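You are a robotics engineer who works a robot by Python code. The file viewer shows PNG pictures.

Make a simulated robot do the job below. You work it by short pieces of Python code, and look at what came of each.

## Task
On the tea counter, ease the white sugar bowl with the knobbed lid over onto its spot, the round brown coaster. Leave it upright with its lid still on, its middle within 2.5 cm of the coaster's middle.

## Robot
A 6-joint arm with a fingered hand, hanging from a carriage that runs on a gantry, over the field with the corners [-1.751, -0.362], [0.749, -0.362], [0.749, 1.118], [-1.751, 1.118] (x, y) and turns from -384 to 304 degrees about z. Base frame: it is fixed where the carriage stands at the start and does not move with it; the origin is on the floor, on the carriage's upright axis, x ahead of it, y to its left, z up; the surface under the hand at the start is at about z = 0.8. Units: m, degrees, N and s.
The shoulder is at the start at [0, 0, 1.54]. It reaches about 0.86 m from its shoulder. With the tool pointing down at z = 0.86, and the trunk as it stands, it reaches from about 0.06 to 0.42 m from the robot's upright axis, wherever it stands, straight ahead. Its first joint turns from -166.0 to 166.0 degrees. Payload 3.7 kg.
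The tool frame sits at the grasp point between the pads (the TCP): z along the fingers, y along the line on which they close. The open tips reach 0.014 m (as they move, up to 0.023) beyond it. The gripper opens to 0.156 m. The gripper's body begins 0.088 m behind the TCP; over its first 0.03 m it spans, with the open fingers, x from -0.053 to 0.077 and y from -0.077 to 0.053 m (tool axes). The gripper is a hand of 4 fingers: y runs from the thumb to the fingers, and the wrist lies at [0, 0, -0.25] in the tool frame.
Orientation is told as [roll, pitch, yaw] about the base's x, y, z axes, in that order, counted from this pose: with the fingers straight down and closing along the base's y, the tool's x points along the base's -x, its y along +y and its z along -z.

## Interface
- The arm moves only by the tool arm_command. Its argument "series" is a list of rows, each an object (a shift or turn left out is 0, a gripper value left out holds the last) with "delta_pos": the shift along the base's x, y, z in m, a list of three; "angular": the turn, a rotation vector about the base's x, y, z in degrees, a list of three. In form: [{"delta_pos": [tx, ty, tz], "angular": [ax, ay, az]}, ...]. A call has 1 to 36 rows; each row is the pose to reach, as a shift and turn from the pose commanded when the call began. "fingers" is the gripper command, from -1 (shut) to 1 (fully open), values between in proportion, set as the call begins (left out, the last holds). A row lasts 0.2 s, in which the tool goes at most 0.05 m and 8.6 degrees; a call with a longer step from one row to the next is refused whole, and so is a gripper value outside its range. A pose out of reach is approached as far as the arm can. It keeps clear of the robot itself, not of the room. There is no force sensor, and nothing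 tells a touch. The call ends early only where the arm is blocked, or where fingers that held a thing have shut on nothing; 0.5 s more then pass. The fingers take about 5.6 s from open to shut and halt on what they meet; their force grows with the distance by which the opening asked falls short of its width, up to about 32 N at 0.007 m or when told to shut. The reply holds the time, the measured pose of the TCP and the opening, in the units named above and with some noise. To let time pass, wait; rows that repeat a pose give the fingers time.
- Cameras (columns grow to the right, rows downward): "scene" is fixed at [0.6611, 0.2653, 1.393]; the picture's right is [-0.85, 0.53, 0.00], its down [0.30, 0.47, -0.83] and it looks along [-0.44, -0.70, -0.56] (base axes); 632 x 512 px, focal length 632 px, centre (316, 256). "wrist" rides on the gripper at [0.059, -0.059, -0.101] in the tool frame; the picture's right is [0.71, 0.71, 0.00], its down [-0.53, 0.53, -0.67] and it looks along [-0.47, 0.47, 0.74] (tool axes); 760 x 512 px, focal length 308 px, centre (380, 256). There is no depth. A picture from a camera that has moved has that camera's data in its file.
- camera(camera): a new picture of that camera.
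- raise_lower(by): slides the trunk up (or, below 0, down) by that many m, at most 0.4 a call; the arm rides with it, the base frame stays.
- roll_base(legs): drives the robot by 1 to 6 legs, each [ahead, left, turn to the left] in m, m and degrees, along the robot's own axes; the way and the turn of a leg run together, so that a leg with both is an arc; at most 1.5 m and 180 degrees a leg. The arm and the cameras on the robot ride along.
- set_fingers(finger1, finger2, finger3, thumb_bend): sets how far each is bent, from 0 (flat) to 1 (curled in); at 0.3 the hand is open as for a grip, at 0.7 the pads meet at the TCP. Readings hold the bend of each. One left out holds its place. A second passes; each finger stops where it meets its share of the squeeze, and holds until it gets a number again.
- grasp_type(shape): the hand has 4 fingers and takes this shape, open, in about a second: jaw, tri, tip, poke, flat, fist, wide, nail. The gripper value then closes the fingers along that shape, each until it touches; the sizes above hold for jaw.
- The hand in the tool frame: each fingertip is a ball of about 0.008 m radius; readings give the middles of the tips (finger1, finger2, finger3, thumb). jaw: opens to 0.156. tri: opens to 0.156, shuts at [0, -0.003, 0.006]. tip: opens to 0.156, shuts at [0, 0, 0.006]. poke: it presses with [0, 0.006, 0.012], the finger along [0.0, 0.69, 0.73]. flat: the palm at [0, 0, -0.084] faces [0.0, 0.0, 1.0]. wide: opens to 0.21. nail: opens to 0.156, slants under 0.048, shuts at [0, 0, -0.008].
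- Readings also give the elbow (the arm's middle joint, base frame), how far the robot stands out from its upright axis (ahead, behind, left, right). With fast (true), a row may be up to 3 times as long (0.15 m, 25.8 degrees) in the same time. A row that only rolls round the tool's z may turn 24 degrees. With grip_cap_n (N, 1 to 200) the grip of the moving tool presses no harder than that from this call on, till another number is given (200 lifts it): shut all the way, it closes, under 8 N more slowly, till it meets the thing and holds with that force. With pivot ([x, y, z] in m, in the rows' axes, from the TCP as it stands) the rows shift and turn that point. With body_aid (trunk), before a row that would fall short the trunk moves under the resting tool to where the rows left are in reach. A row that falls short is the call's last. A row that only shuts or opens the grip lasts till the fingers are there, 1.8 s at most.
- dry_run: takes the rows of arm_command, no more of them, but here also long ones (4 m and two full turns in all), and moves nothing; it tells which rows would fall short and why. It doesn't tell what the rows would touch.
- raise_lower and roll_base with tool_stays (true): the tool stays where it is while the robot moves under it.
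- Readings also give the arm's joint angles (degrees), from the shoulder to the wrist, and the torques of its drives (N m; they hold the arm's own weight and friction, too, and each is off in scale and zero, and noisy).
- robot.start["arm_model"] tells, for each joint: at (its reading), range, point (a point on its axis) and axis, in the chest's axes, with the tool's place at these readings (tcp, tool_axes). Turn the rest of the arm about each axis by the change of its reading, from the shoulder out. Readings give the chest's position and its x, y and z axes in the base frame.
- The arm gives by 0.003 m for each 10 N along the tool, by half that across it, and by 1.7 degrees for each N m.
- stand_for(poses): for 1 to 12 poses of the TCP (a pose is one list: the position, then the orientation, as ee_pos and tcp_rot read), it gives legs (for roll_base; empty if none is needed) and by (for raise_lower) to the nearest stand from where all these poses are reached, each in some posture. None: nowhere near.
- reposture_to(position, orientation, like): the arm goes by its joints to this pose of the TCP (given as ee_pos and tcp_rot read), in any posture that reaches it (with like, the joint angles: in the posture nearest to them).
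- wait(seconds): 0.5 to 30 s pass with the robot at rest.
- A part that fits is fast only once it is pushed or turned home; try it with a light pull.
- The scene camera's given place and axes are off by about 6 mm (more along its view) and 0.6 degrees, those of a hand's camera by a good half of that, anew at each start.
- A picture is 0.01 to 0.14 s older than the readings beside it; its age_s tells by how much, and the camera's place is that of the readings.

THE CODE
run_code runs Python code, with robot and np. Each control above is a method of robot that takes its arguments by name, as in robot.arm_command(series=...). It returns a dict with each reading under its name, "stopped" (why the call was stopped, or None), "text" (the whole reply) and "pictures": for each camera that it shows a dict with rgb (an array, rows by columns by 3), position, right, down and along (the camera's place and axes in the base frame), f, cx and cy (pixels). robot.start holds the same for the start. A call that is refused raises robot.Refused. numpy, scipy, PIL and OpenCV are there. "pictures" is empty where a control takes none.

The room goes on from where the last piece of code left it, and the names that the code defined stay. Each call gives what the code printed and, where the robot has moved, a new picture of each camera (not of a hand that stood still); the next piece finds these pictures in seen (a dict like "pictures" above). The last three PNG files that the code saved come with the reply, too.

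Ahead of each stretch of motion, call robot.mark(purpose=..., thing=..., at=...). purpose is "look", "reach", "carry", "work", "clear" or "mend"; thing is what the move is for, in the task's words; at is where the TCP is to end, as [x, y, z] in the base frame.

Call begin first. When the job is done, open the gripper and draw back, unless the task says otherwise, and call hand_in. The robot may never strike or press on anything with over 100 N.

Request:
begin()

```text
The code runs in /workdir/runs/start0.
t: 0.0
ee_pos: [0.3317, -0.2892, 1.0752]
tcp_rot: [0.0, 0.0, 0.0]
opening: 0.1558
shape: jaw
bend: [0.3, 0.3, 0.3, 0.3]
fingertips: [[0.0861, 0.0004, 0.0067], [-0.0001, 0.0863, 0.0058], [-0.086, -0.0001, 0.0056], [0.0004, -0.0858, 0.0053]]
joint angles: [41.1, 26.3, 0.0, 87.3, 0.0, -113.7, -131.1]
joint torques: [0.02, 15.5, 0.29, 6.19, -0.09, -0.08, 0.05]
elbow: [0.1367, -0.1188, 1.2503]
trunk travel left (down, up): [-0.606, 0.073]
robot x, y, heading: [0.0042, 0.001, 0.2]
stands out: [0.426, 0.094, 0.094, 0.384]
chest position: [0.0008, 0.0012, 1.5406]
chest axes: [[1.0, 0.0, 0.0], [0.0, 1.0, 0.0], [0.0, 0.0, 1.0]]
at 0 s; pictures: scene, wrist
```

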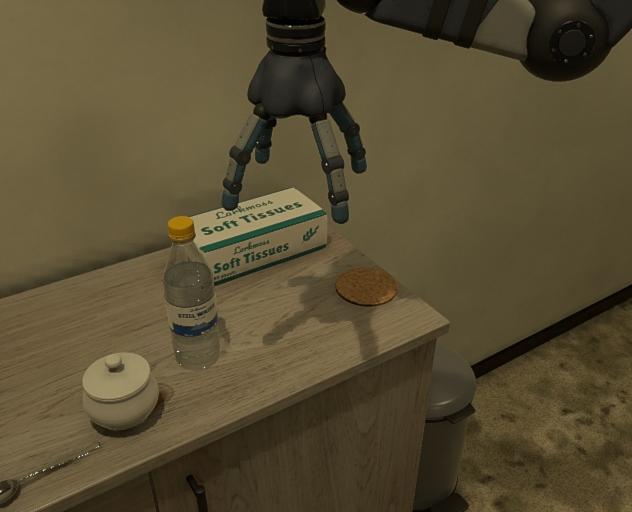

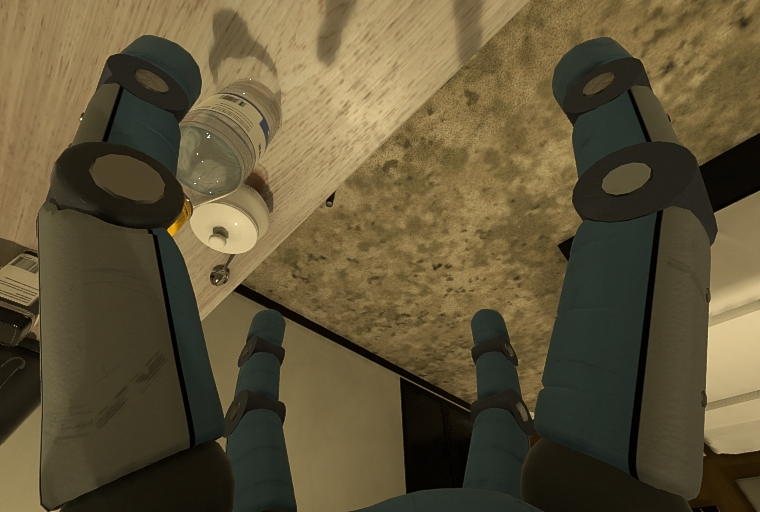

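```python
from PIL import Image
import json
s=robot.start
for k,v in s.items():
    if k not in('pictures','text'): print(k,v)
for n,p in s['pictures'].items():
    print(n,{k:v for k,v in p.items() if k!='rgb'})
sc=s['pictures']['scene']; wr=s['pictures']['wrist']
def crop(p,box,scale,name,gain=1.0):
    im=Image.fromarray(np.clip(p['rgb'].astype(float)*gain,0,255).astype(np.uint8)).crop(box)
    im=im.resize((int(im.width*scale),int(im.height*scale)),Image.BICUBIC); im.save(name)
crop(sc,(60,330,190,450),7,'a.png',1.5)
crop(sc,(320,250,420,320),9,'b.png',1.5)
crop(wr,(150,140,310,300),6,'c.png',1.2)
```

```text
stopped None
t 0.0
ee_pos [0.3317, -0.2892, 1.0752]
tcp_rot [0.0, 0.0, 0.0]
opening 0.1558
shape jaw
bend [0.3, 0.3, 0.3, 0.3]
fingertips [[0.0861, 0.0004, 0.0067], [-0.0001, 0.0863, 0.0058], [-0.086, -0.0001, 0.0056], [0.0004, -0.0858, 0.0053]]
joint angles [41.1, 26.3, 0.0, 87.3, 0.0, -113.7, -131.1]
joint torques [0.02, 15.5, 0.29, 6.19, -0.09, -0.08, 0.05]
elbow [0.1367, -0.1188, 1.2503]
trunk travel left (down, up) [-0.606, 0.073]
robot x, y, heading [0.0042, 0.001, 0.2]
stands out [0.426, 0.094, 0.094, 0.384]
chest position [0.0008, 0.0012, 1.5406]
chest axes [[1.0, 0.0, 0.0], [0.0, 1.0, 0.0], [0.0, 0.0, 1.0]]
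arm_model {'at': [41.13, 26.34, 0.0, 87.34, -0.01, -113.68, -131.12], 'range': [[-164.0, 164.0], [-66.0, 124.0], [0.0, 0.0], [2.0, 147.0], [-84.0, 84.0], [-115.0, 115.0], [-172.0, 172.0]], 'point': [[0.0, 0.0, 0.0984], [0.0, 0.0, 0.0], [0.034, -0.0297, -0.0912], [0.1371, -0.1198, -0.2886], [0.2805, -0.245, -0.2434], [0.331, -0.289, -0.214], [0.3309, -0.289, -0.284]], 'axis': [[0.0, 0.0, -1.0], [-0.6578, -0.7532, 0.0], [0.0, 0.0, 0.0], [-0.6578, -0.7532, 0.0], [0.3025, -0.2642, -0.9158], [-0.6577, -0.7533, 0.0001], [-0.0001, 0.0, -1.0]], 'slides': [False, False, False, False, False, False, False], 'tcp': [0.3309, -0.289, -0.4644], 'tool_axes': [[-1.0, 0.0, 0.0001], [0.0, 1.0, 0.0], [-0.0001, 0.0, -1.0]]}
scene {'position': array([0.6611, 0.2653, 1.393 ]), 'right': array([-0.8453,  0.5343,  0.    ]), 'down': array([ 0.2972,  0.4703, -0.831 ]), 'along': array([-0.444 , -0.7024, -0.5563]), 'f': 631.5, 'cx': 316.0, 'cy': 256.0, 'age_s': 0.088}
wrist {'position': array([ 0.2706, -0.3469,  1.1757]), 'right': array([-0.7079,  0.7063, -0.001 ]), 'down': array([0.5246, 0.5267, 0.6688]), 'along': array([ 0.4729,  0.473 , -0.7434]), 'f': 308.5, 'cx': 380.0, 'cy': 256.0, 'age_s': 0.094}
at 0 s; pictures: a.png, b.png, c.png
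```

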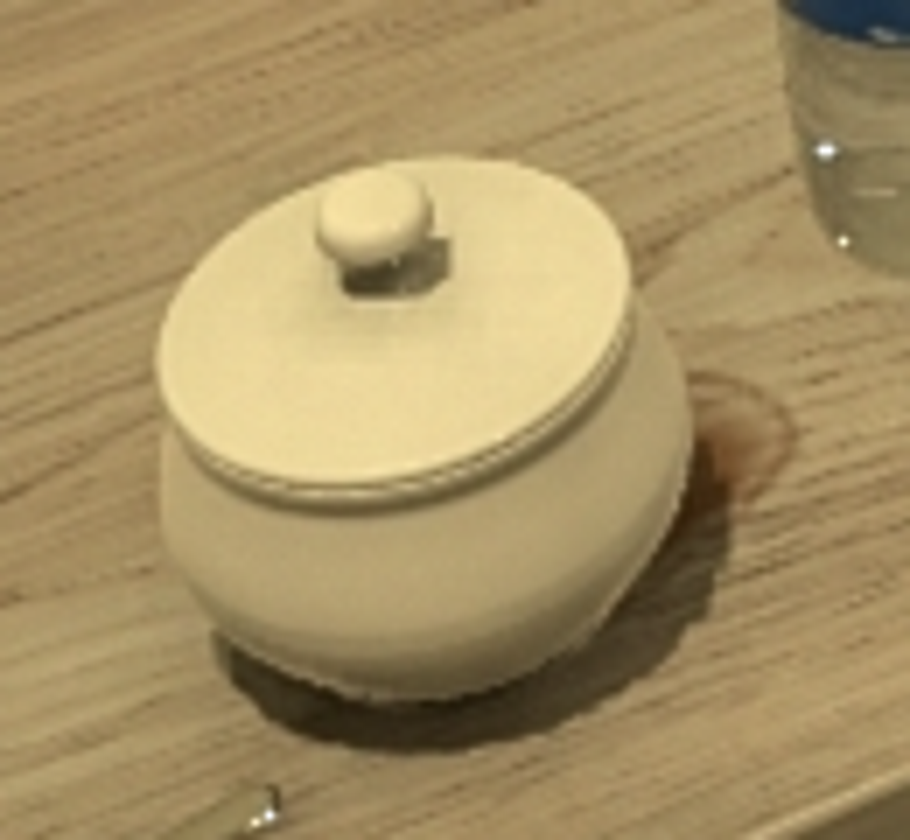

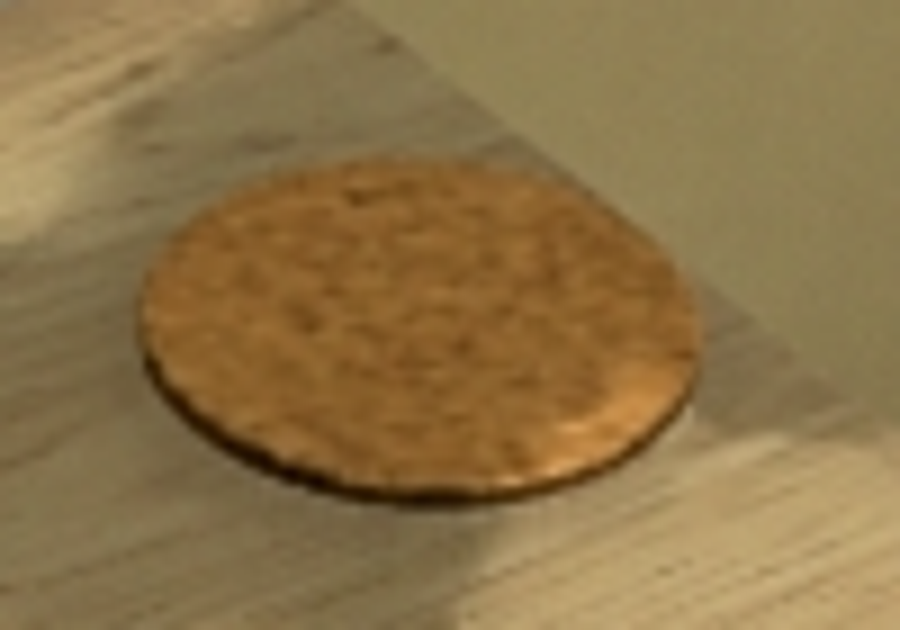

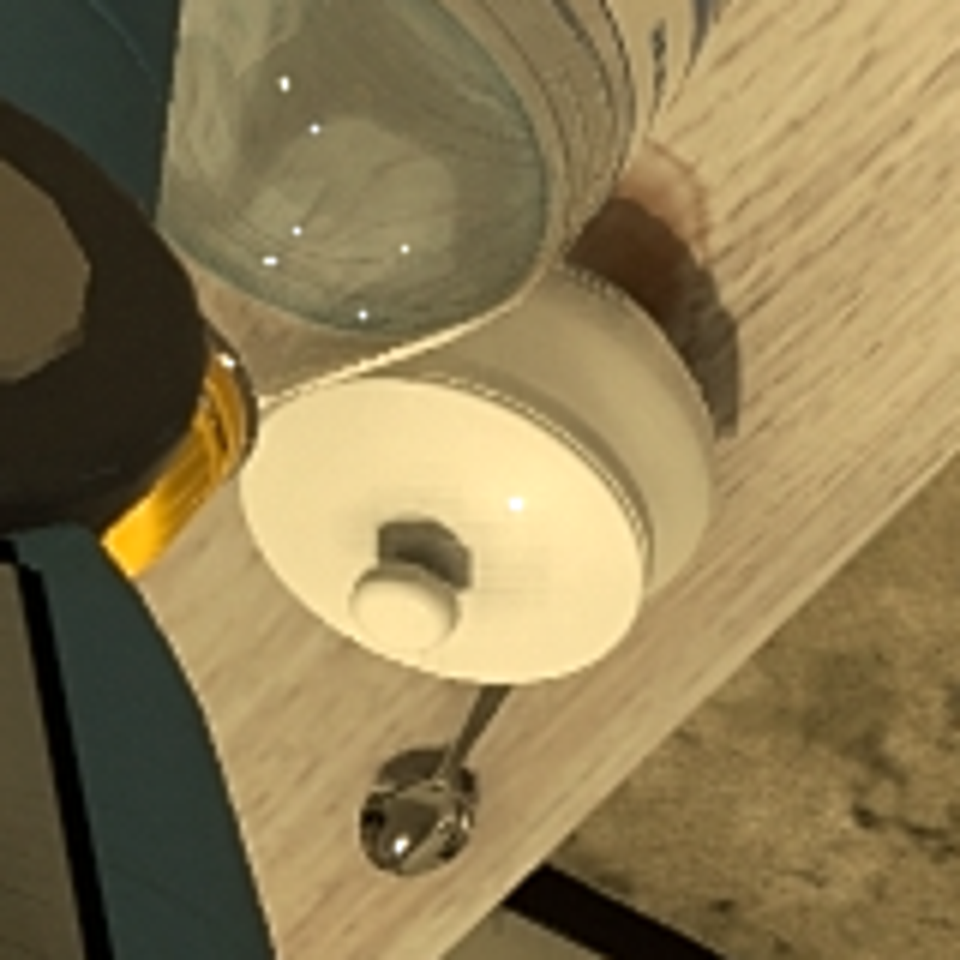

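```python
def ray(p,u,v):
    d=np.array(p['along'])+np.array(p['right'])*(u-p['cx'])/p['f']+np.array(p['down'])*(v-p['cy'])/p['f']
    return np.array(p['position']),d/np.linalg.norm(d)
def onz(p,u,v,z):
    o,d=ray(p,u,v); return o+d*(z-o[2])/d[2]
def proj(p,X):
    X=np.asarray(X)-p['position']
    z=X@p['along']; return np.stack([p['cx']+p['f']*(X@p['right'])/z,p['cy']+p['f']*(X@p['down'])/z],-1)
def tri(*obs):
    A=np.zeros((3,3));b=np.zeros(3);R=[]
    for p,u,v in obs:
        o,d=ray(p,u,v);M=np.eye(3)-np.outer(d,d);A+=M;b+=M@o;R.append((o,M))
    X=np.linalg.solve(A,b);return X.round(4),[round(float(np.linalg.norm(M@(X-o))),4) for o,M in R]
print('knob',tri((sc,113.4,360.6),(wr,217.3,241.2)))
print('spoon bowl',tri((sc,6,491),(wr,219.7,275.5)))
print('stain',tri((sc,173.5,392),(wr,258,164)))
print('cap',tri((sc,181,228),(wr,174,215)))
for z in (0.8,0.82):
  print(z)
  for n,(u,v) in dict(coaster=(366.7,286.3),corner=(450,322),edge=(150,459),edge2=(60,498),back=(341,233),back2=(0,298),bottle=(197,354),spoontip=(100,445),box1=(327,246),box2=(215,286)).items(): print(n,onz(sc,u,v,z).round(3))
  for u,v in [(528,0),(310,215),(225,298)]: print(onz(wr,u,v,z).round(3))
# tips in scene
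P=np.array(s['ee_pos'])
for t in s['fingertips']:
    print(proj(sc,P+np.array(t)*[-1,1,-1]),proj(wr,P+np.array(t)*[-1,1,-1]))
crop(sc,(140,100,400,400),3.5,'a.png',1.5)
crop(sc,(0,256,316,512),3.5,'b.png',1.5)
crop(wr,(0,0,380,380),3,'c.png',1.2)
```

```text
knob (array([ 0.5724, -0.3175,  0.8878]), [0.0027, 0.0027])
spoon bowl (array([ 0.7192, -0.2719,  0.8106]), [0.0052, 0.0052])
stain (array([ 0.5091, -0.3293,  0.7919]), [0.0046, 0.0046])
cap (array([ 0.4534, -0.3617,  1.0032]), [0.0009, 0.0009])
0.8
coaster [ 0.166 -0.368  0.8  ]
corner [ 0.115 -0.232  0.8  ]
edge [ 0.57  -0.233  0.8  ]
edge2 [ 0.67  -0.236  0.8  ]
back [ 0.111 -0.522  0.8  ]
back2 [ 0.66  -0.645  0.8  ]
bottle [ 0.455 -0.367  0.8  ]
spoontip [ 0.613 -0.283  0.8  ]
box1 [ 0.155 -0.5    0.8  ]
box2 [ 0.368 -0.497  0.8  ]
[ 0.183 -0.238  0.8  ]
[ 0.525 -0.237  0.8  ]
[ 0.789 -0.237  0.8  ]
0.82
coaster [ 0.183 -0.347  0.82 ]
corner [ 0.133 -0.216  0.82 ]
edge [ 0.573 -0.216  0.82 ]
edge2 [ 0.669 -0.219  0.82 ]
back [ 0.129 -0.495  0.82 ]
back2 [ 0.66  -0.614  0.82 ]
bottle [ 0.462 -0.345  0.82 ]
spoontip [ 0.614 -0.265  0.82 ]
box1 [ 0.172 -0.474  0.82 ]
box2 [ 0.378 -0.471  0.82 ]
[ 0.188 -0.244  0.82 ]
[ 0.512 -0.243  0.82 ]
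[ 0.762 -0.243  0.82 ]
[362.19146435 160.19474359] [570.37358707  80.61164376]
[343.18254521 208.61922955] [482.47892353 320.57603172]
[231.57659776 195.95503007] [268.76934607 320.17644455]
[264.45543494 149.66444782] [174.3318247   79.83102654]
at 0 s; pictures: a.png, b.png, c.png
```

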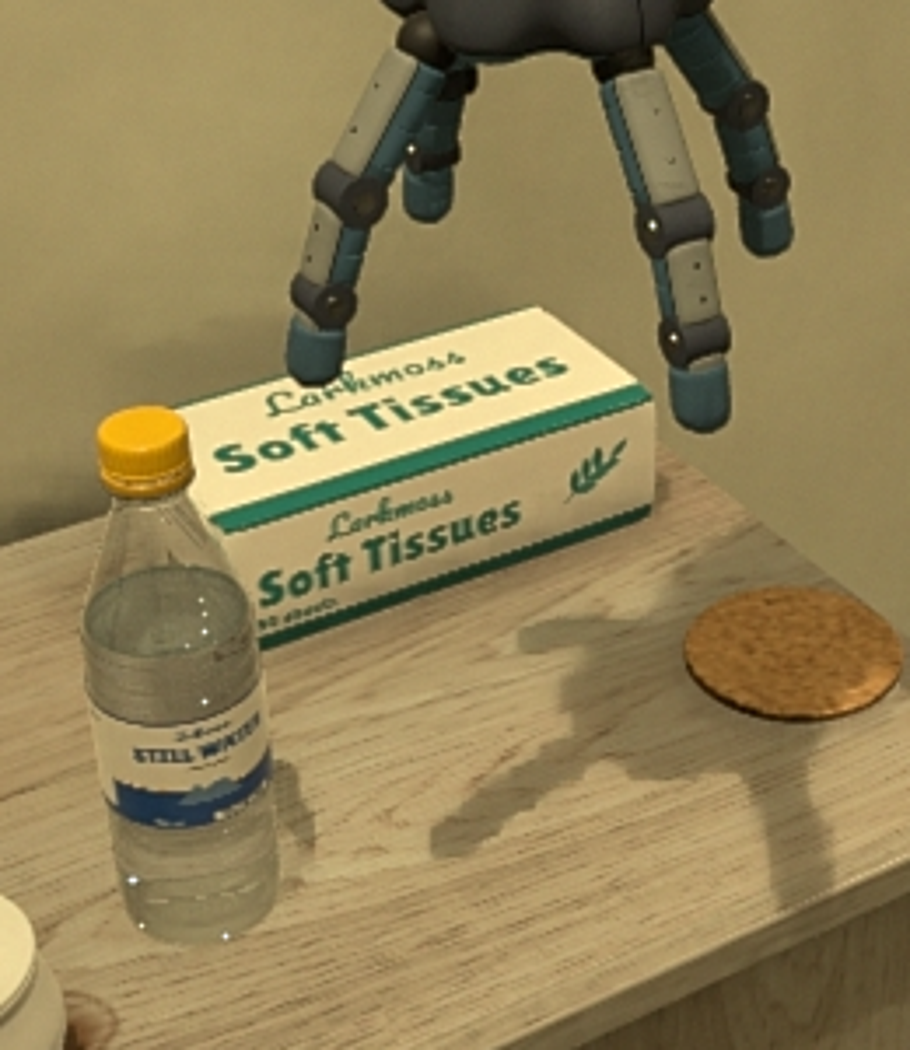

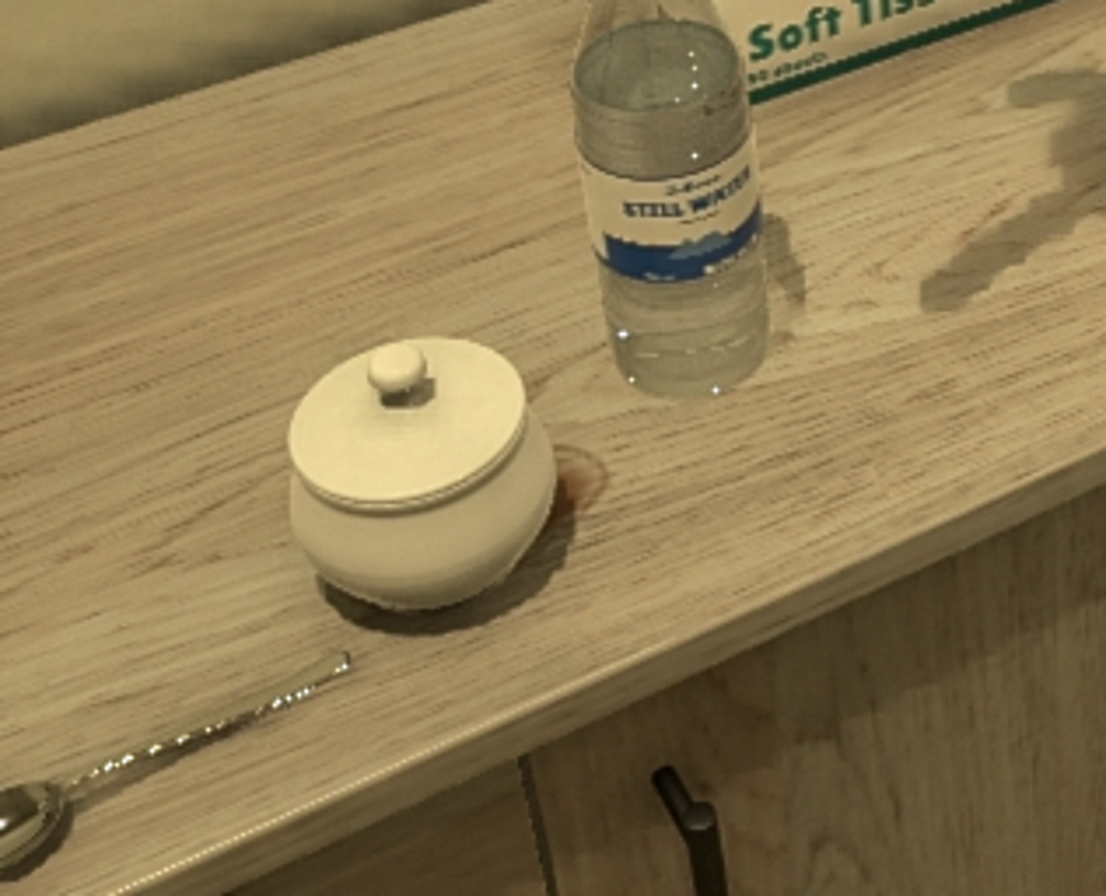

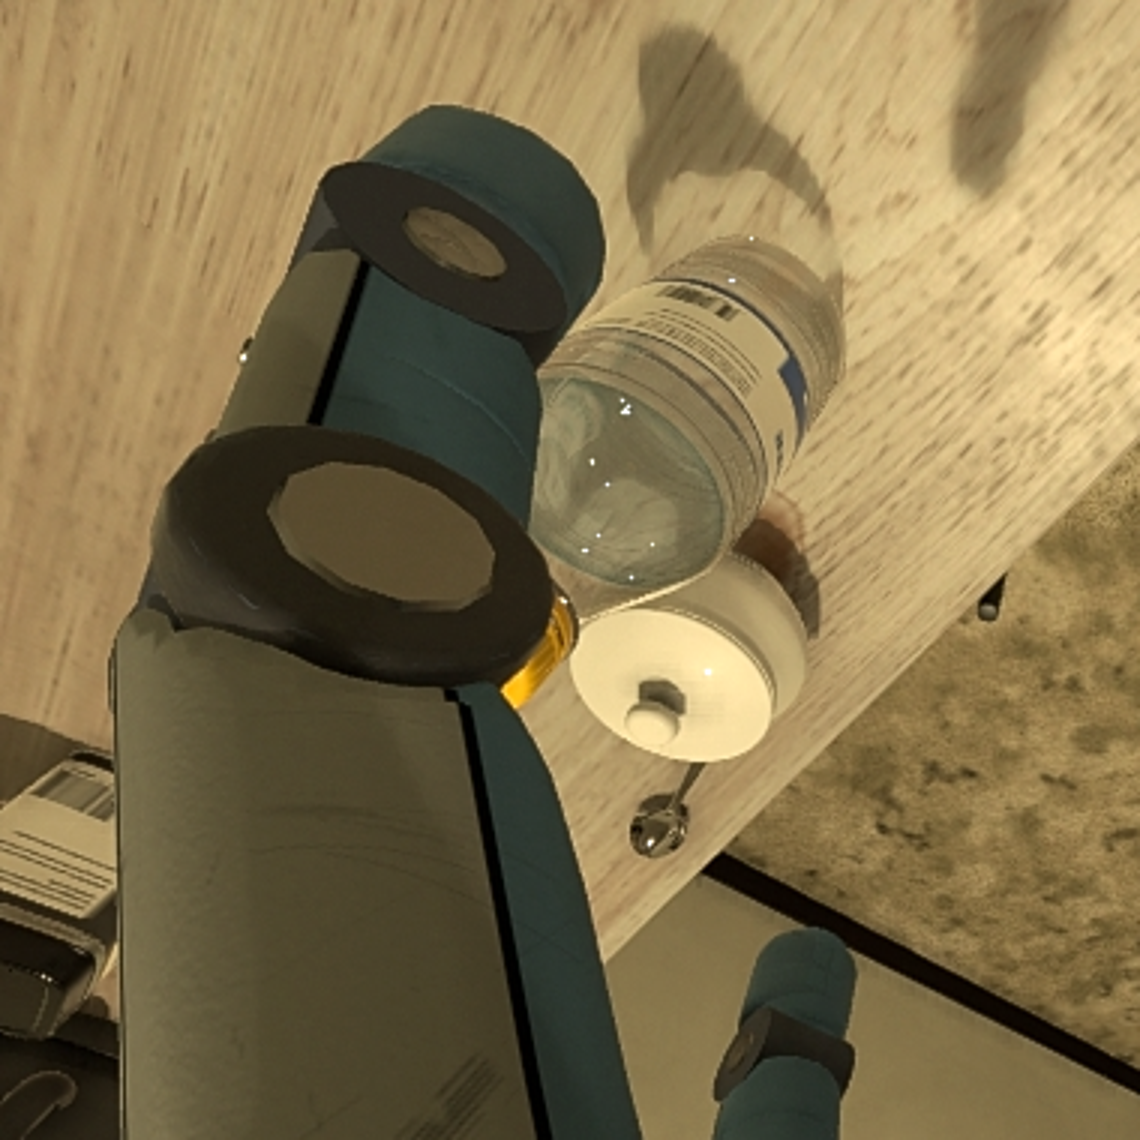

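```python
from scipy.optimize import least_squares
ls=np.array([(158,365),(190,285),(250,225),(320,183),(450,156),(540,170),(605,215),(632,285),(600,360),(520,430),(430,470),(330,484),(240,468),(180,425)])/7+[60,330]
lw=np.array([(240,480),(265,420),(320,387),(390,378),(480,398),(560,445),(620,510),(643,580),(620,650),(540,683),(460,672),(340,620),(270,550)])/6+[150,140]
def circ(p,pts,z):
    X=np.array([onz(p,u,v,z) for u,v in pts])[:,:2]
    r=least_squares(lambda q:np.linalg.norm(X-q[:2],axis=1)-q[2],[*X.mean(0),.04]);return r.x.round(4),r.fun.std().round(4)
for z in (0.855,0.86,0.865,0.87,0.875): print(z,circ(sc,ls,z),circ(wr,lw,z))
cs=np.array([(141,320),(170,250),(260,185),(390,157),(520,170),(630,220),(702,320),(680,405),(580,470),(440,490),(300,465),(190,400)])/9+[320,250]
for z in (0.80,0.804,0.808): print('coaster',z,circ(sc,cs,z))
bs=np.array([(160,500),(180,575),(240,645),(320,688),(400,702),(500,685),(600,622),(670,525),(693,430),(675,350)])/7+[60,330]
bw=np.array([(570,268),(640,305),(690,380),(714,470),(700,545),(660,592)])/6+[150,140]
# envelope of the profile
def env(p,pts,c):
    for z in np.arange(0.80,0.872,0.005):
        print(round(z,3),round(min(np.linalg.norm(onz(p,u,v,z)[:2]-c) for u,v in pts),4),end=' | ')
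    print()
env(sc,bs,circ(sc,ls,0.865)[0][:2]);env(wr,bw,circ(wr,lw,0.865)[0][:2])
print(robot.stand_for(poses=[[0.57,-0.32,0.835,0,0,0],[0.57,-0.32,1.07,0,0,0],[0.168,-0.365,0.84,0,0,0],[0.168,-0.365,1.0,0,0,0]]))
```

```text
0.855 (array([ 0.5694, -0.3254,  0.0389]), np.float64(0.0004)) (array([ 0.5854, -0.3174,  0.0407]), np.float64(0.0009))
0.86 (array([ 0.5703, -0.3199,  0.0385]), np.float64(0.0004)) (array([ 0.5804, -0.3179,  0.0401]), np.float64(0.0009))
0.865 (array([ 0.5711, -0.3145,  0.0382]), np.float64(0.0004)) (array([ 0.5755, -0.3183,  0.0395]), np.float64(0.0009))
0.87 (array([ 0.572 , -0.309 ,  0.0378]), np.float64(0.0004)) (array([ 0.5706, -0.3188,  0.0388]), np.float64(0.0009))
0.875 (array([ 0.5728, -0.3035,  0.0375]), np.float64(0.0004)) (array([ 0.5657, -0.3193,  0.0382]), np.float64(0.0009))
coaster 0.8 (array([ 0.1637, -0.3701,  0.0489]), np.float64(0.0004))
coaster 0.804 (array([ 0.1671, -0.3658,  0.0486]), np.float64(0.0004))
coaster 0.808 (array([ 0.1704, -0.3616,  0.0483]), np.float64(0.0004))
0.8 0.0262 | 0.805 0.0309 | 0.81 0.0348 | 0.815 0.0387 | 0.82 0.0408 | 0.825 0.0432 | 0.83 0.0438 | 0.835 0.0435 | 0.84 0.0428 | 0.845 0.0428 | 0.85 0.0435 | 0.855 0.0448 | 0.86 0.0467 | 0.865 0.049 | 0.87 0.0519 | 
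0.8 0.0301 | 0.805 0.0337 | 0.81 0.0365 | 0.815 0.0392 | 0.82 0.042 | 0.825 0.0435 | 0.83 0.045 | 0.835 0.0454 | 0.84 0.0441 | 0.845 0.0429 | 0.85 0.0421 | 0.855 0.0418 | 0.86 0.0421 | 0.865 0.0429 | 0.87 0.0442 | 
{'stopped': None, 'text': 'legs: None\nby: None', 'legs': None, 'by': None, 'pictures': {}}
at 0 s; pictures: scene, wrist
```

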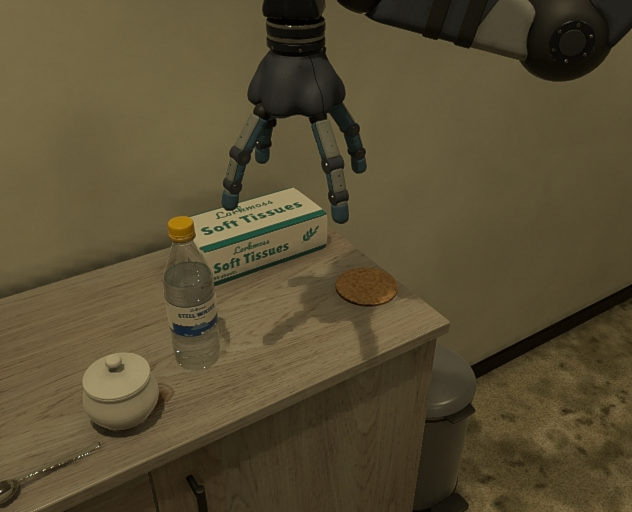

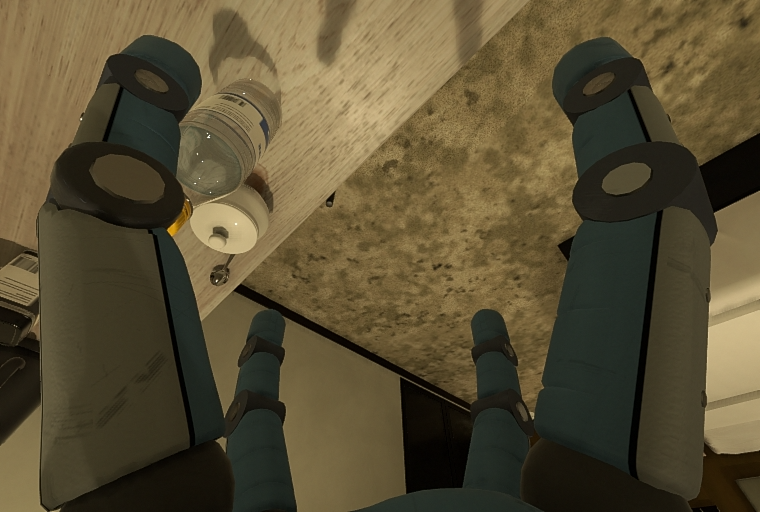

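```python
def show(r):
    for k in ('stopped','t','ee_pos','tcp_rot','opening','bend','fingertips','joint angles','joint torques','elbow','robot x, y, heading','chest position'):
        if k in r: print(k,r[k])
robot.mark(purpose='reach',thing='white sugar bowl',at=[0.573,-0.318,0.832])
r=robot.roll_base(legs=[[0.242,-0.029,0]]);show(r)
```

```text
stopped None
t 1.9
ee_pos [0.5676, -0.3195, 1.0752]
tcp_rot [0.0, 0.0, 0.0]
opening 0.1558
bend [0.3, 0.3, 0.3, 0.3]
fingertips [[0.0861, 0.0004, 0.0067], [-0.0001, 0.0863, 0.0058], [-0.086, -0.0001, 0.0056], [0.0004, -0.0858, 0.0053]]
joint angles [41.1, 26.3, 0.0, 87.3, 0.0, -113.7, -131.1]
joint torques [-0.16, 14.59, 0.27, 6.32, 0.0, 0.05, -0.04]
elbow [0.3765, -0.1487, 1.2513]
robot x, y, heading [0.2381, -0.0301, -0.0]
chest position [0.2374, -0.0296, 1.5411]
at 2 s; pictures: scene, wrist
```

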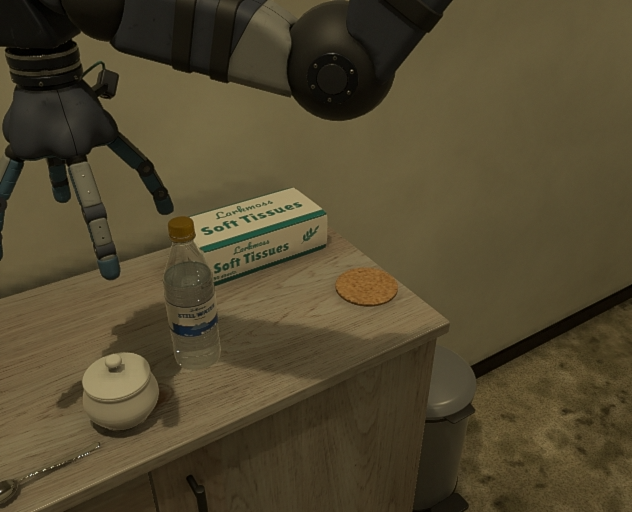

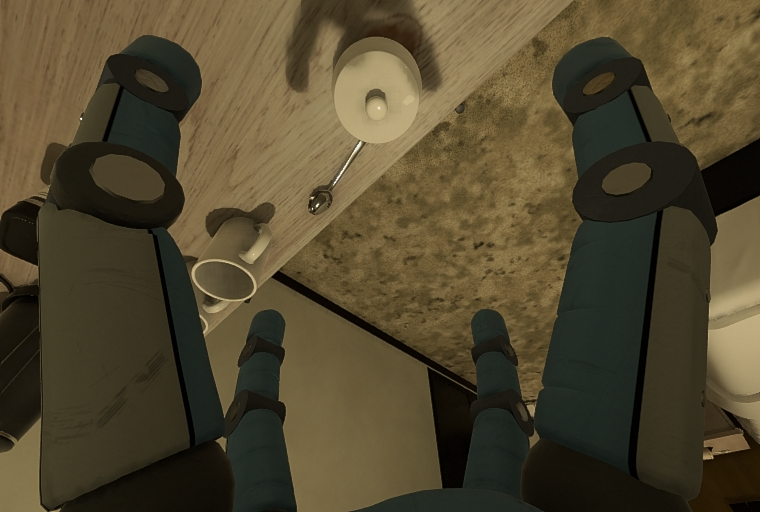

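```python
w2=seen['wrist'];s2=seen['scene']
print({k:v for k,v in w2.items() if k!='rgb'})
crop(w2,(315,25,440,150),8,'a.png',1.6)
crop(s2,(0,0,220,300),4,'b.png',1.8)
```

```text
{'position': array([ 0.509 , -0.376 ,  1.1763]), 'right': array([-7.066e-01,  7.076e-01,  7.000e-04]), 'down': array([0.5276, 0.526 , 0.667 ]), 'along': array([ 0.4717,  0.4717, -0.745 ]), 'f': 308.5, 'cx': 380.0, 'cy': 256.0, 'age_s': 0.089}
at 2 s; pictures: a.png, b.png
```

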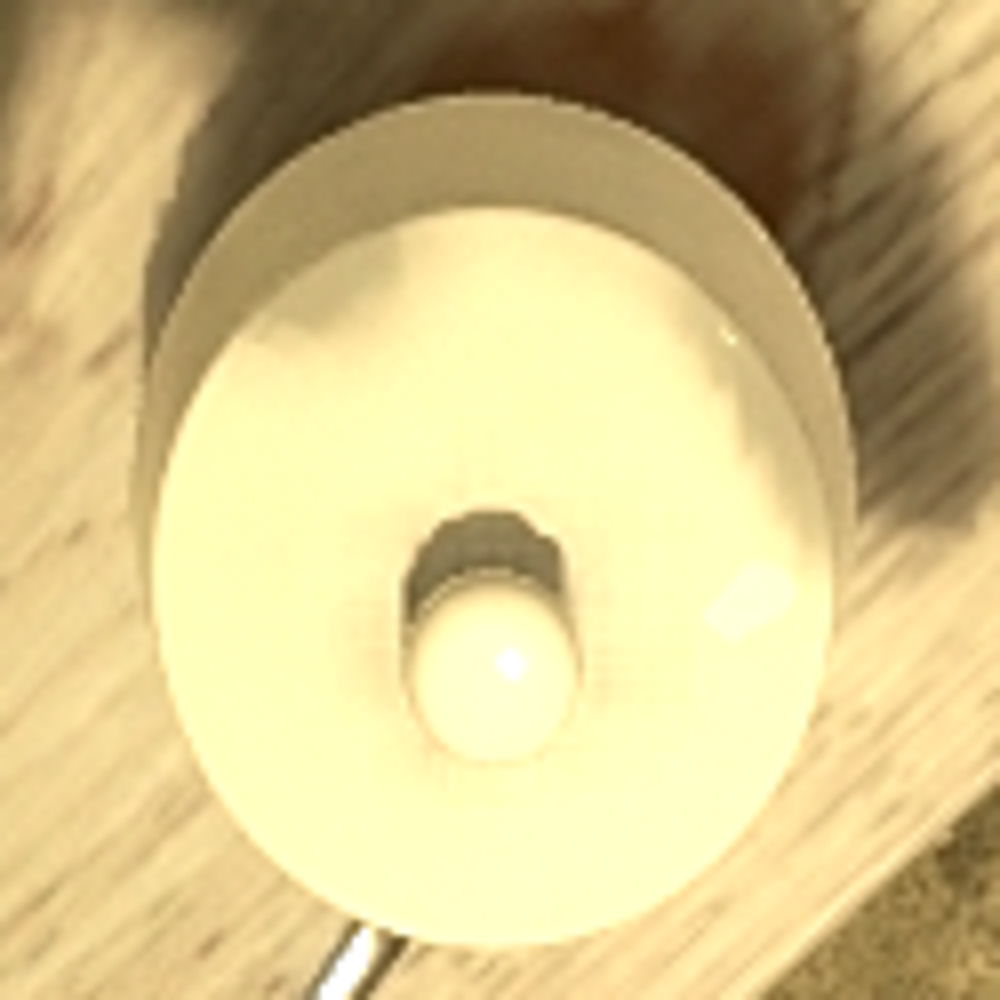

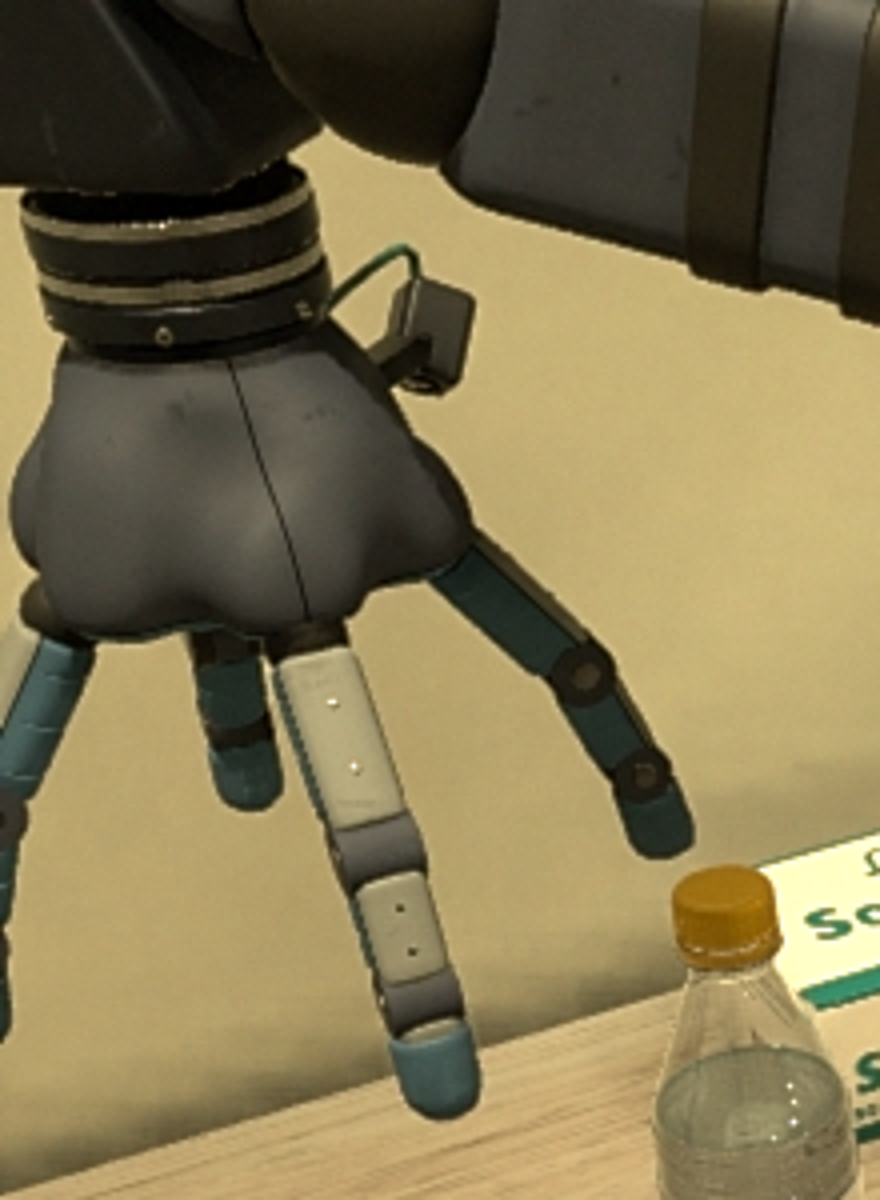

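```python
l2=np.array([(490,206),(350,243),(240,345),(175,470),(154,600),(190,750),(290,880),(490,947),(650,905),(780,770),(833,590),(800,430),(720,310),(610,228)])/8+[315,25]
b2=np.array([(490,92),(350,125),(240,205),(165,335),(134,480),(640,128),(760,230),(835,370),(857,490)])/8+[315,25]
k2=np.array([494,672])/8+[315,25]
print(tri((w2,*k2),(wr,217.3,241.2)),tri((w2,*k2),(sc,113.4,360.6)))
for z in (0.86,0.865,0.87): print(z,circ(w2,l2,z))
for z in (0.825,0.83,0.835,0.84): print(z,circ(w2,b2,z))
print('spoon',tri((w2,320,202),(wr,219.7,275.5)))
def smooth(t): return t*t*(3-2*t)
P=np.array(r['ee_pos']);G=np.array([0.573,-0.319,0.93])
N=16;rows=[]
for i in range(1,N+1):
    t=i/N
    a=-112*min(1,i/14)
    d=G-P
    rows.append(dict(delta_pos=[d[0]*smooth(t),d[1]*smooth(t),d[2]*smooth(t**1.3)],angular=[0,0,a]))
print(robot.dry_run(series=rows)['text'])
```

```text
(array([ 0.5696, -0.3193,  0.8936]), [0.0002, 0.0002]) (array([ 0.571 , -0.3174,  0.8851]), [0.0004, 0.0004])
0.86 (array([ 0.5722, -0.3171,  0.0402]), np.float64(0.0005))
0.865 (array([ 0.5712, -0.3181,  0.0395]), np.float64(0.0004))
0.87 (array([ 0.5702, -0.319 ,  0.0389]), np.float64(0.0004))
0.825 (array([ 0.572 , -0.3174,  0.0464]), np.float64(0.0002))
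0.83 (array([ 0.5711, -0.3182,  0.0457]), np.float64(0.0002))
0.835 (array([ 0.5702, -0.3191,  0.045 ]), np.float64(0.0002))
0.84 (array([ 0.5693, -0.3199,  0.0444]), np.float64(0.0002))
spoon (array([ 0.7297, -0.2732,  0.8079]), [0.0006, 0.0006])
every row is in reach
fingertips at the last pose, as now bent (base frame): [[0.605, -0.238, 0.924], [0.653, -0.35, 0.924], [0.541, -0.397, 0.924], [0.493, -0.285, 0.924]]
at 2 s; pictures: scene, wrist
```

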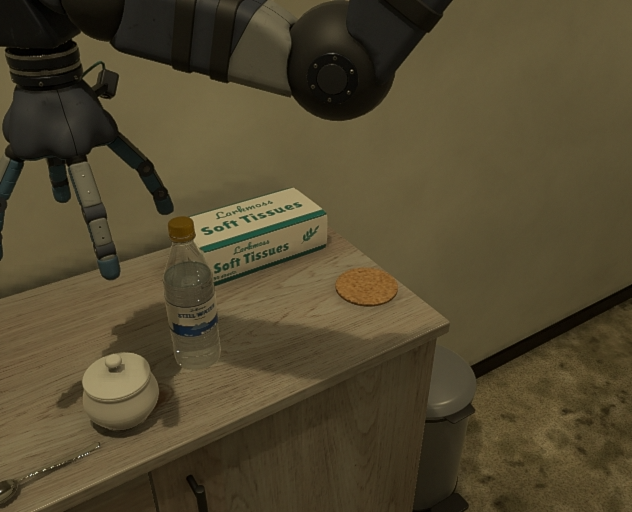

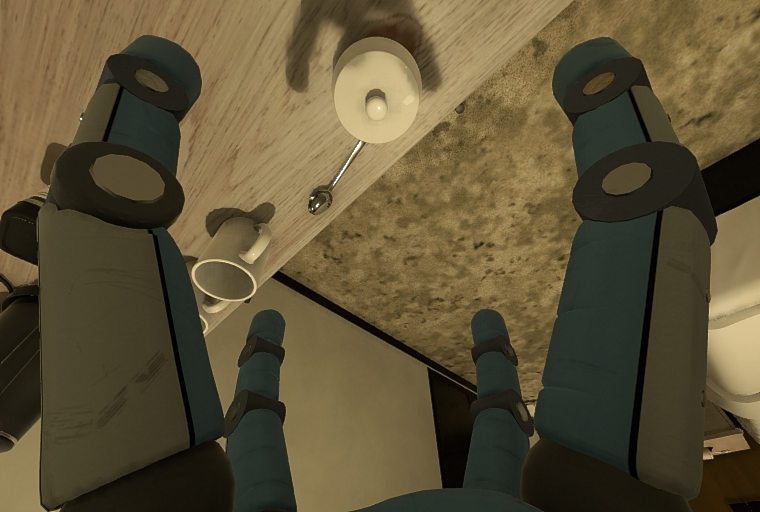

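```python
G=np.array([0.5705,-0.318,0.93]);d=G-P
rows=[dict(delta_pos=[d[0]*smooth(i/N),d[1]*smooth(i/N),d[2]*smooth((i/N)**1.3)],angular=[0,0,-112*min(1,i/14)]) for i in range(1,N+1)]
robot.mark(purpose='reach',thing='white sugar bowl',at=[0.571,-0.318,0.832])
r=robot.arm_command(series=rows,fingers=0.54);show(r)
```

```text
stopped None
t 5.6
ee_pos [0.5704, -0.316, 0.9302]
tcp_rot [-0.2, -0.1, -111.8]
opening 0.1186
bend [0.39, 0.39, 0.39, 0.4]
fingertips [[0.0685, -0.0001, 0.0059], [0.0001, 0.0679, 0.0062], [-0.0671, 0.0006, 0.0062], [0.0007, -0.0673, 0.0062]]
joint angles [40.6, 26.5, 0.0, 55.5, 0.6, -82.1, -19.4]
joint torques [0.6, 15.29, 0.16, 6.54, -0.17, -0.07, -0.02]
elbow [0.3743, -0.1468, 1.253]
robot x, y, heading [0.2394, -0.0278, -0.1]
chest position [0.2371, -0.0291, 1.5395]
at 6 s; pictures: scene, wrist
```

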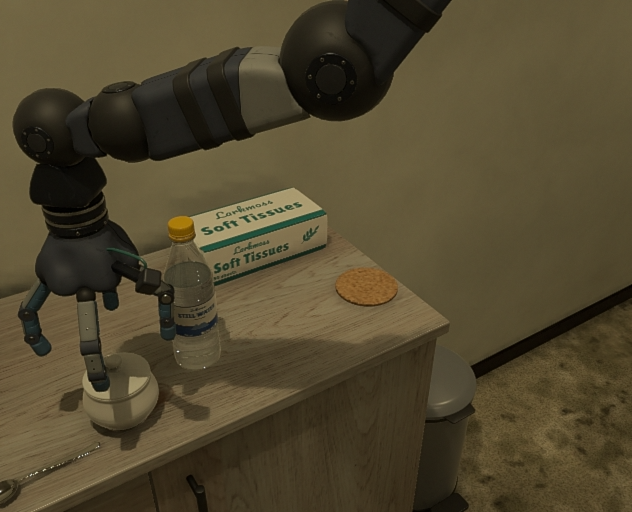

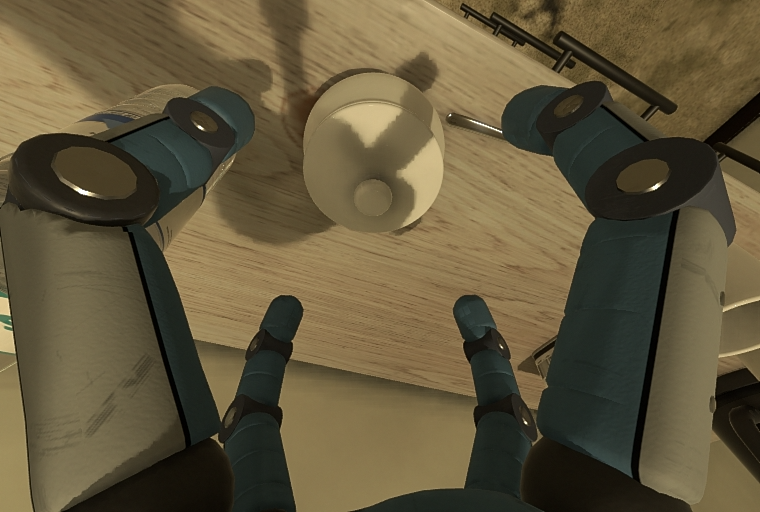

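```python
w3=seen['wrist'];s3=seen['scene']
crop(w3,(290,60,460,245),6,'a.png',1.3)
print(tri((w3,373,197),(w2,*k2),(wr,217.3,241.2)),tri((w3,373,197),(w2,*k2)))
print('spoon tip',tri((w3,449,118),(sc,99.5,444.5)))
```

```text
(array([ 0.5693, -0.3187,  0.8923]), [0.0018, 0.0006, 0.0013]) (array([ 0.5692, -0.3186,  0.8903]), [0.001, 0.001])
spoon tip (array([ 0.6131, -0.2885,  0.796 ]), [0.0008, 0.0008])
at 6 s; pictures: a.png
```

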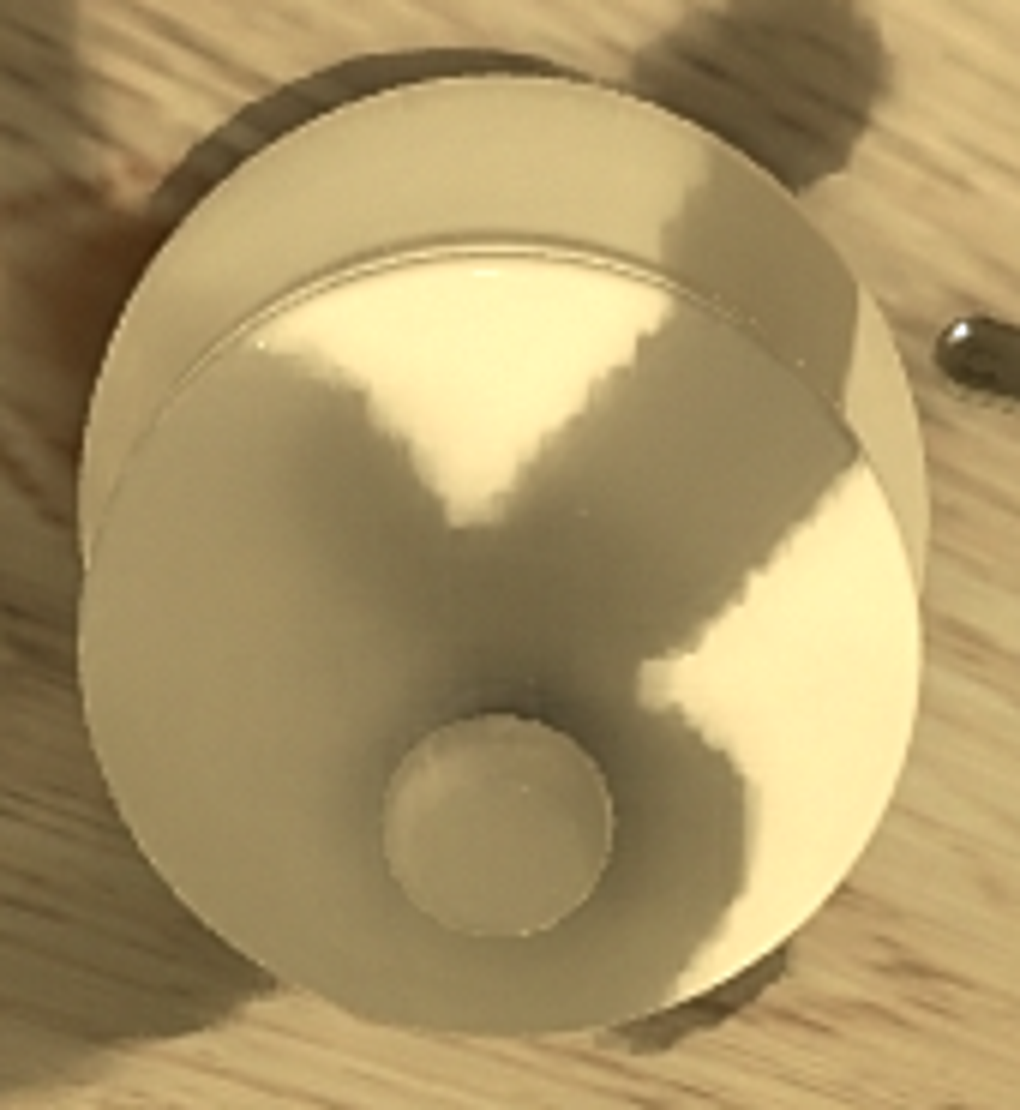

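```python
l3=np.array([(495,256),(350,280),(230,350),(130,470),(80,640),(125,820),(270,985),(490,1035),(700,992),(850,870),(920,660),(865,470),(750,338),(620,272)])/6+[290,60]
b3=np.array([(500,74),(330,108),(200,205),(110,345),(78,490),(660,105),(800,197),(890,330),(930,500)])/6+[290,60]
for z in (0.86,0.865,0.87): print(z,circ(w3,l3,z))
for z in (0.825,0.83,0.835,0.84): print(z,circ(w3,b3,z))
r=robot.raise_lower(by=-0.099);show(r)
```

```text
0.86 (array([ 0.5698, -0.3234,  0.042 ]), np.float64(0.0005))
0.865 (array([ 0.5689, -0.3209,  0.0408]), np.float64(0.0005))
0.87 (array([ 0.5679, -0.3184,  0.0395]), np.float64(0.0005))
0.825 (array([ 0.5695, -0.3225,  0.048 ]), np.float64(0.0003))
0.83 (array([ 0.5688, -0.3205,  0.0468]), np.float64(0.0003))
0.835 (array([ 0.568 , -0.3185,  0.0456]), np.float64(0.0002))
0.84 (array([ 0.5672, -0.3165,  0.0445]), np.float64(0.0002))
stopped None
t 7.3
ee_pos [0.5701, -0.3153, 0.8304]
tcp_rot [-0.1, 0.1, -112.0]
opening 0.1186
bend [0.39, 0.39, 0.39, 0.4]
fingertips [[0.0685, -0.0001, 0.0059], [0.0001, 0.0679, 0.0062], [-0.0671, 0.0006, 0.0062], [0.0007, -0.0673, 0.0062]]
joint angles [40.6, 26.2, 0.0, 56.0, 0.3, -82.2, -19.0]
joint torques [0.21, 15.84, 0.32, 5.95, -0.2, 0.06, 0.05]
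elbow [0.3764, -0.1484, 1.1508]
robot x, y, heading [0.2394, -0.0278, -0.1]
chest position [0.2369, -0.0298, 1.4415]
at 7 s; pictures: scene, wrist
```

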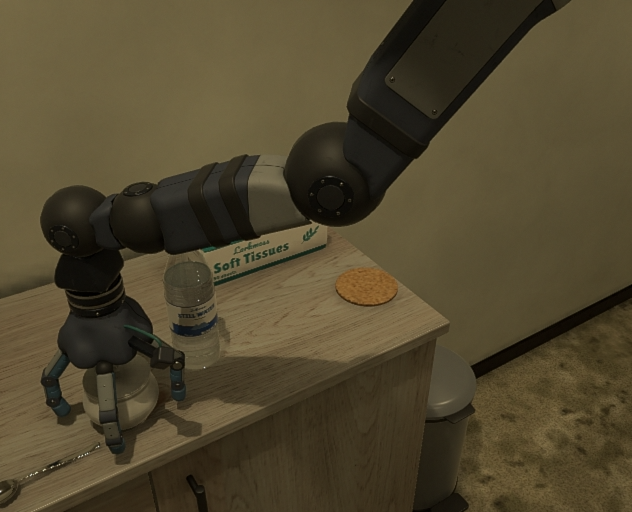

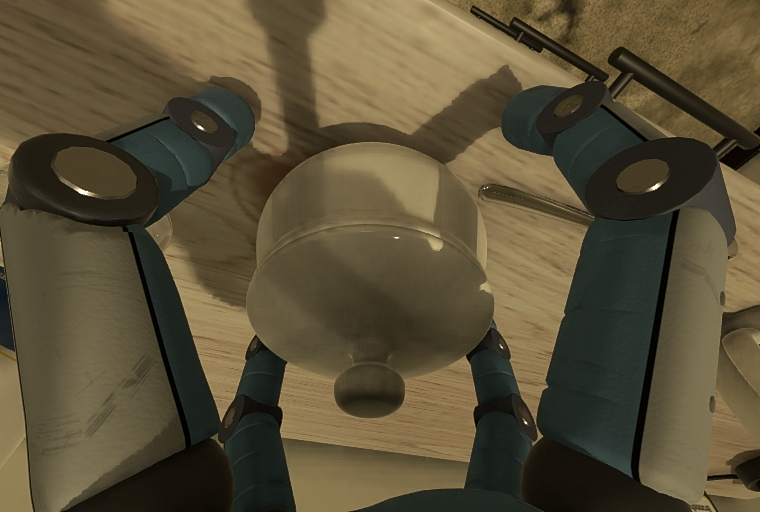

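```python
w4=seen['wrist']
print('knob',tri((w4,370,390),(w3,373,197.5)),tri((w4,370,390),(w2,*k2)))
print('spoon tip',tri((w4,479,191),(w3,446,118)))
robot.mark(purpose='reach',thing='white sugar bowl',at=[0.568,-0.318,0.830])
rows=[dict(delta_pos=[-0.0017,-0.0022,0])]*2
r=robot.arm_command(series=rows,fingers=-1,grip_cap_n=16);show(r)
```

```text
knob (array([ 0.5677, -0.3182,  0.8914]), [0.0004, 0.0004]) (array([ 0.5688, -0.3191,  0.8913]), [0.0012, 0.0012])
spoon tip (array([ 0.6108, -0.2899,  0.7982]), [0.0008, 0.0008])
stopped None
t 8.2
ee_pos [0.5695, -0.3186, 0.8308]
tcp_rot [-0.1, 0.0, -112.0]
opening 0.1065
bend [0.44, 0.44, 0.44, 0.42]
fingertips [[0.0593, -0.0003, 0.0056], [0.0005, 0.0594, 0.0057], [-0.0595, -0.0006, 0.0052], [0.0006, -0.0625, 0.0061]]
joint angles [40.9, 26.3, 0.0, 55.8, 0.5, -82.1, -19.4]
joint torques [-0.26, 15.47, 0.35, 5.74, 0.11, -0.07, -0.03]
elbow [0.3747, -0.1463, 1.1507]
robot x, y, heading [0.2394, -0.0278, -0.1]
chest position [0.2369, -0.0298, 1.4415]
at 8 s; pictures: scene, wrist
```

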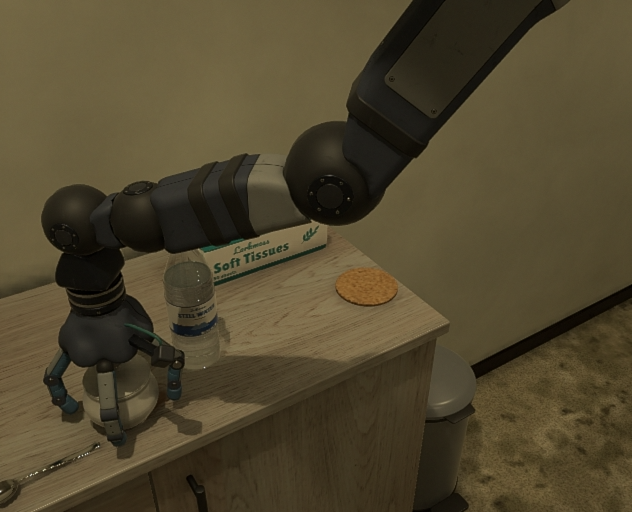

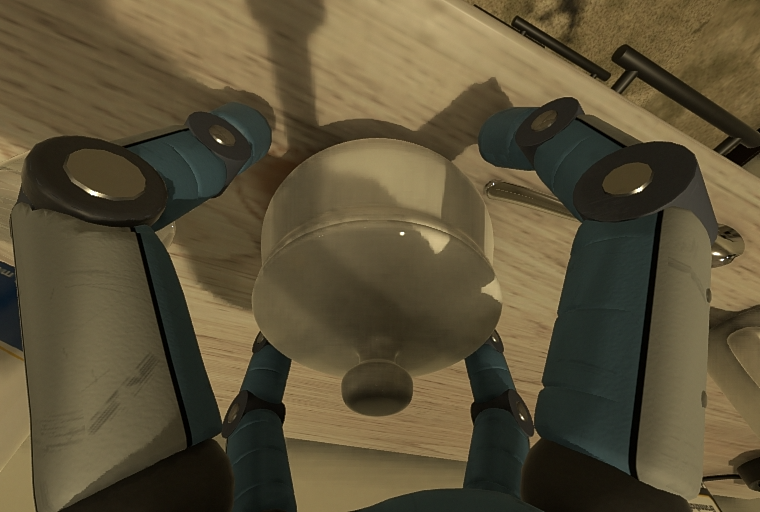

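```python
r=robot.wait(seconds=0.5);show(r)
```

```text
stopped None
t 9.6
ee_pos [0.5675, -0.3181, 0.8299]
tcp_rot [-0.2, 0.1, -112.0]
opening 0.0803
bend [0.5, 0.5, 0.5, 0.49]
fingertips [[0.0474, -0.0009, 0.0062], [-0.0003, 0.0466, 0.0062], [-0.0488, -0.0006, 0.0063], [0.0004, -0.0481, 0.0057]]
joint angles [40.9, 26.3, 0.0, 55.6, 0.5, -82.0, -19.5]
joint torques [-0.1, 16.63, 0.37, 6.2, -0.09, 0.06, 0.04]
elbow [0.3747, -0.1463, 1.1507]
robot x, y, heading [0.2394, -0.0278, -0.1]
chest position [0.2368, -0.0297, 1.4414]
at 10 s; pictures: scene, wrist
```

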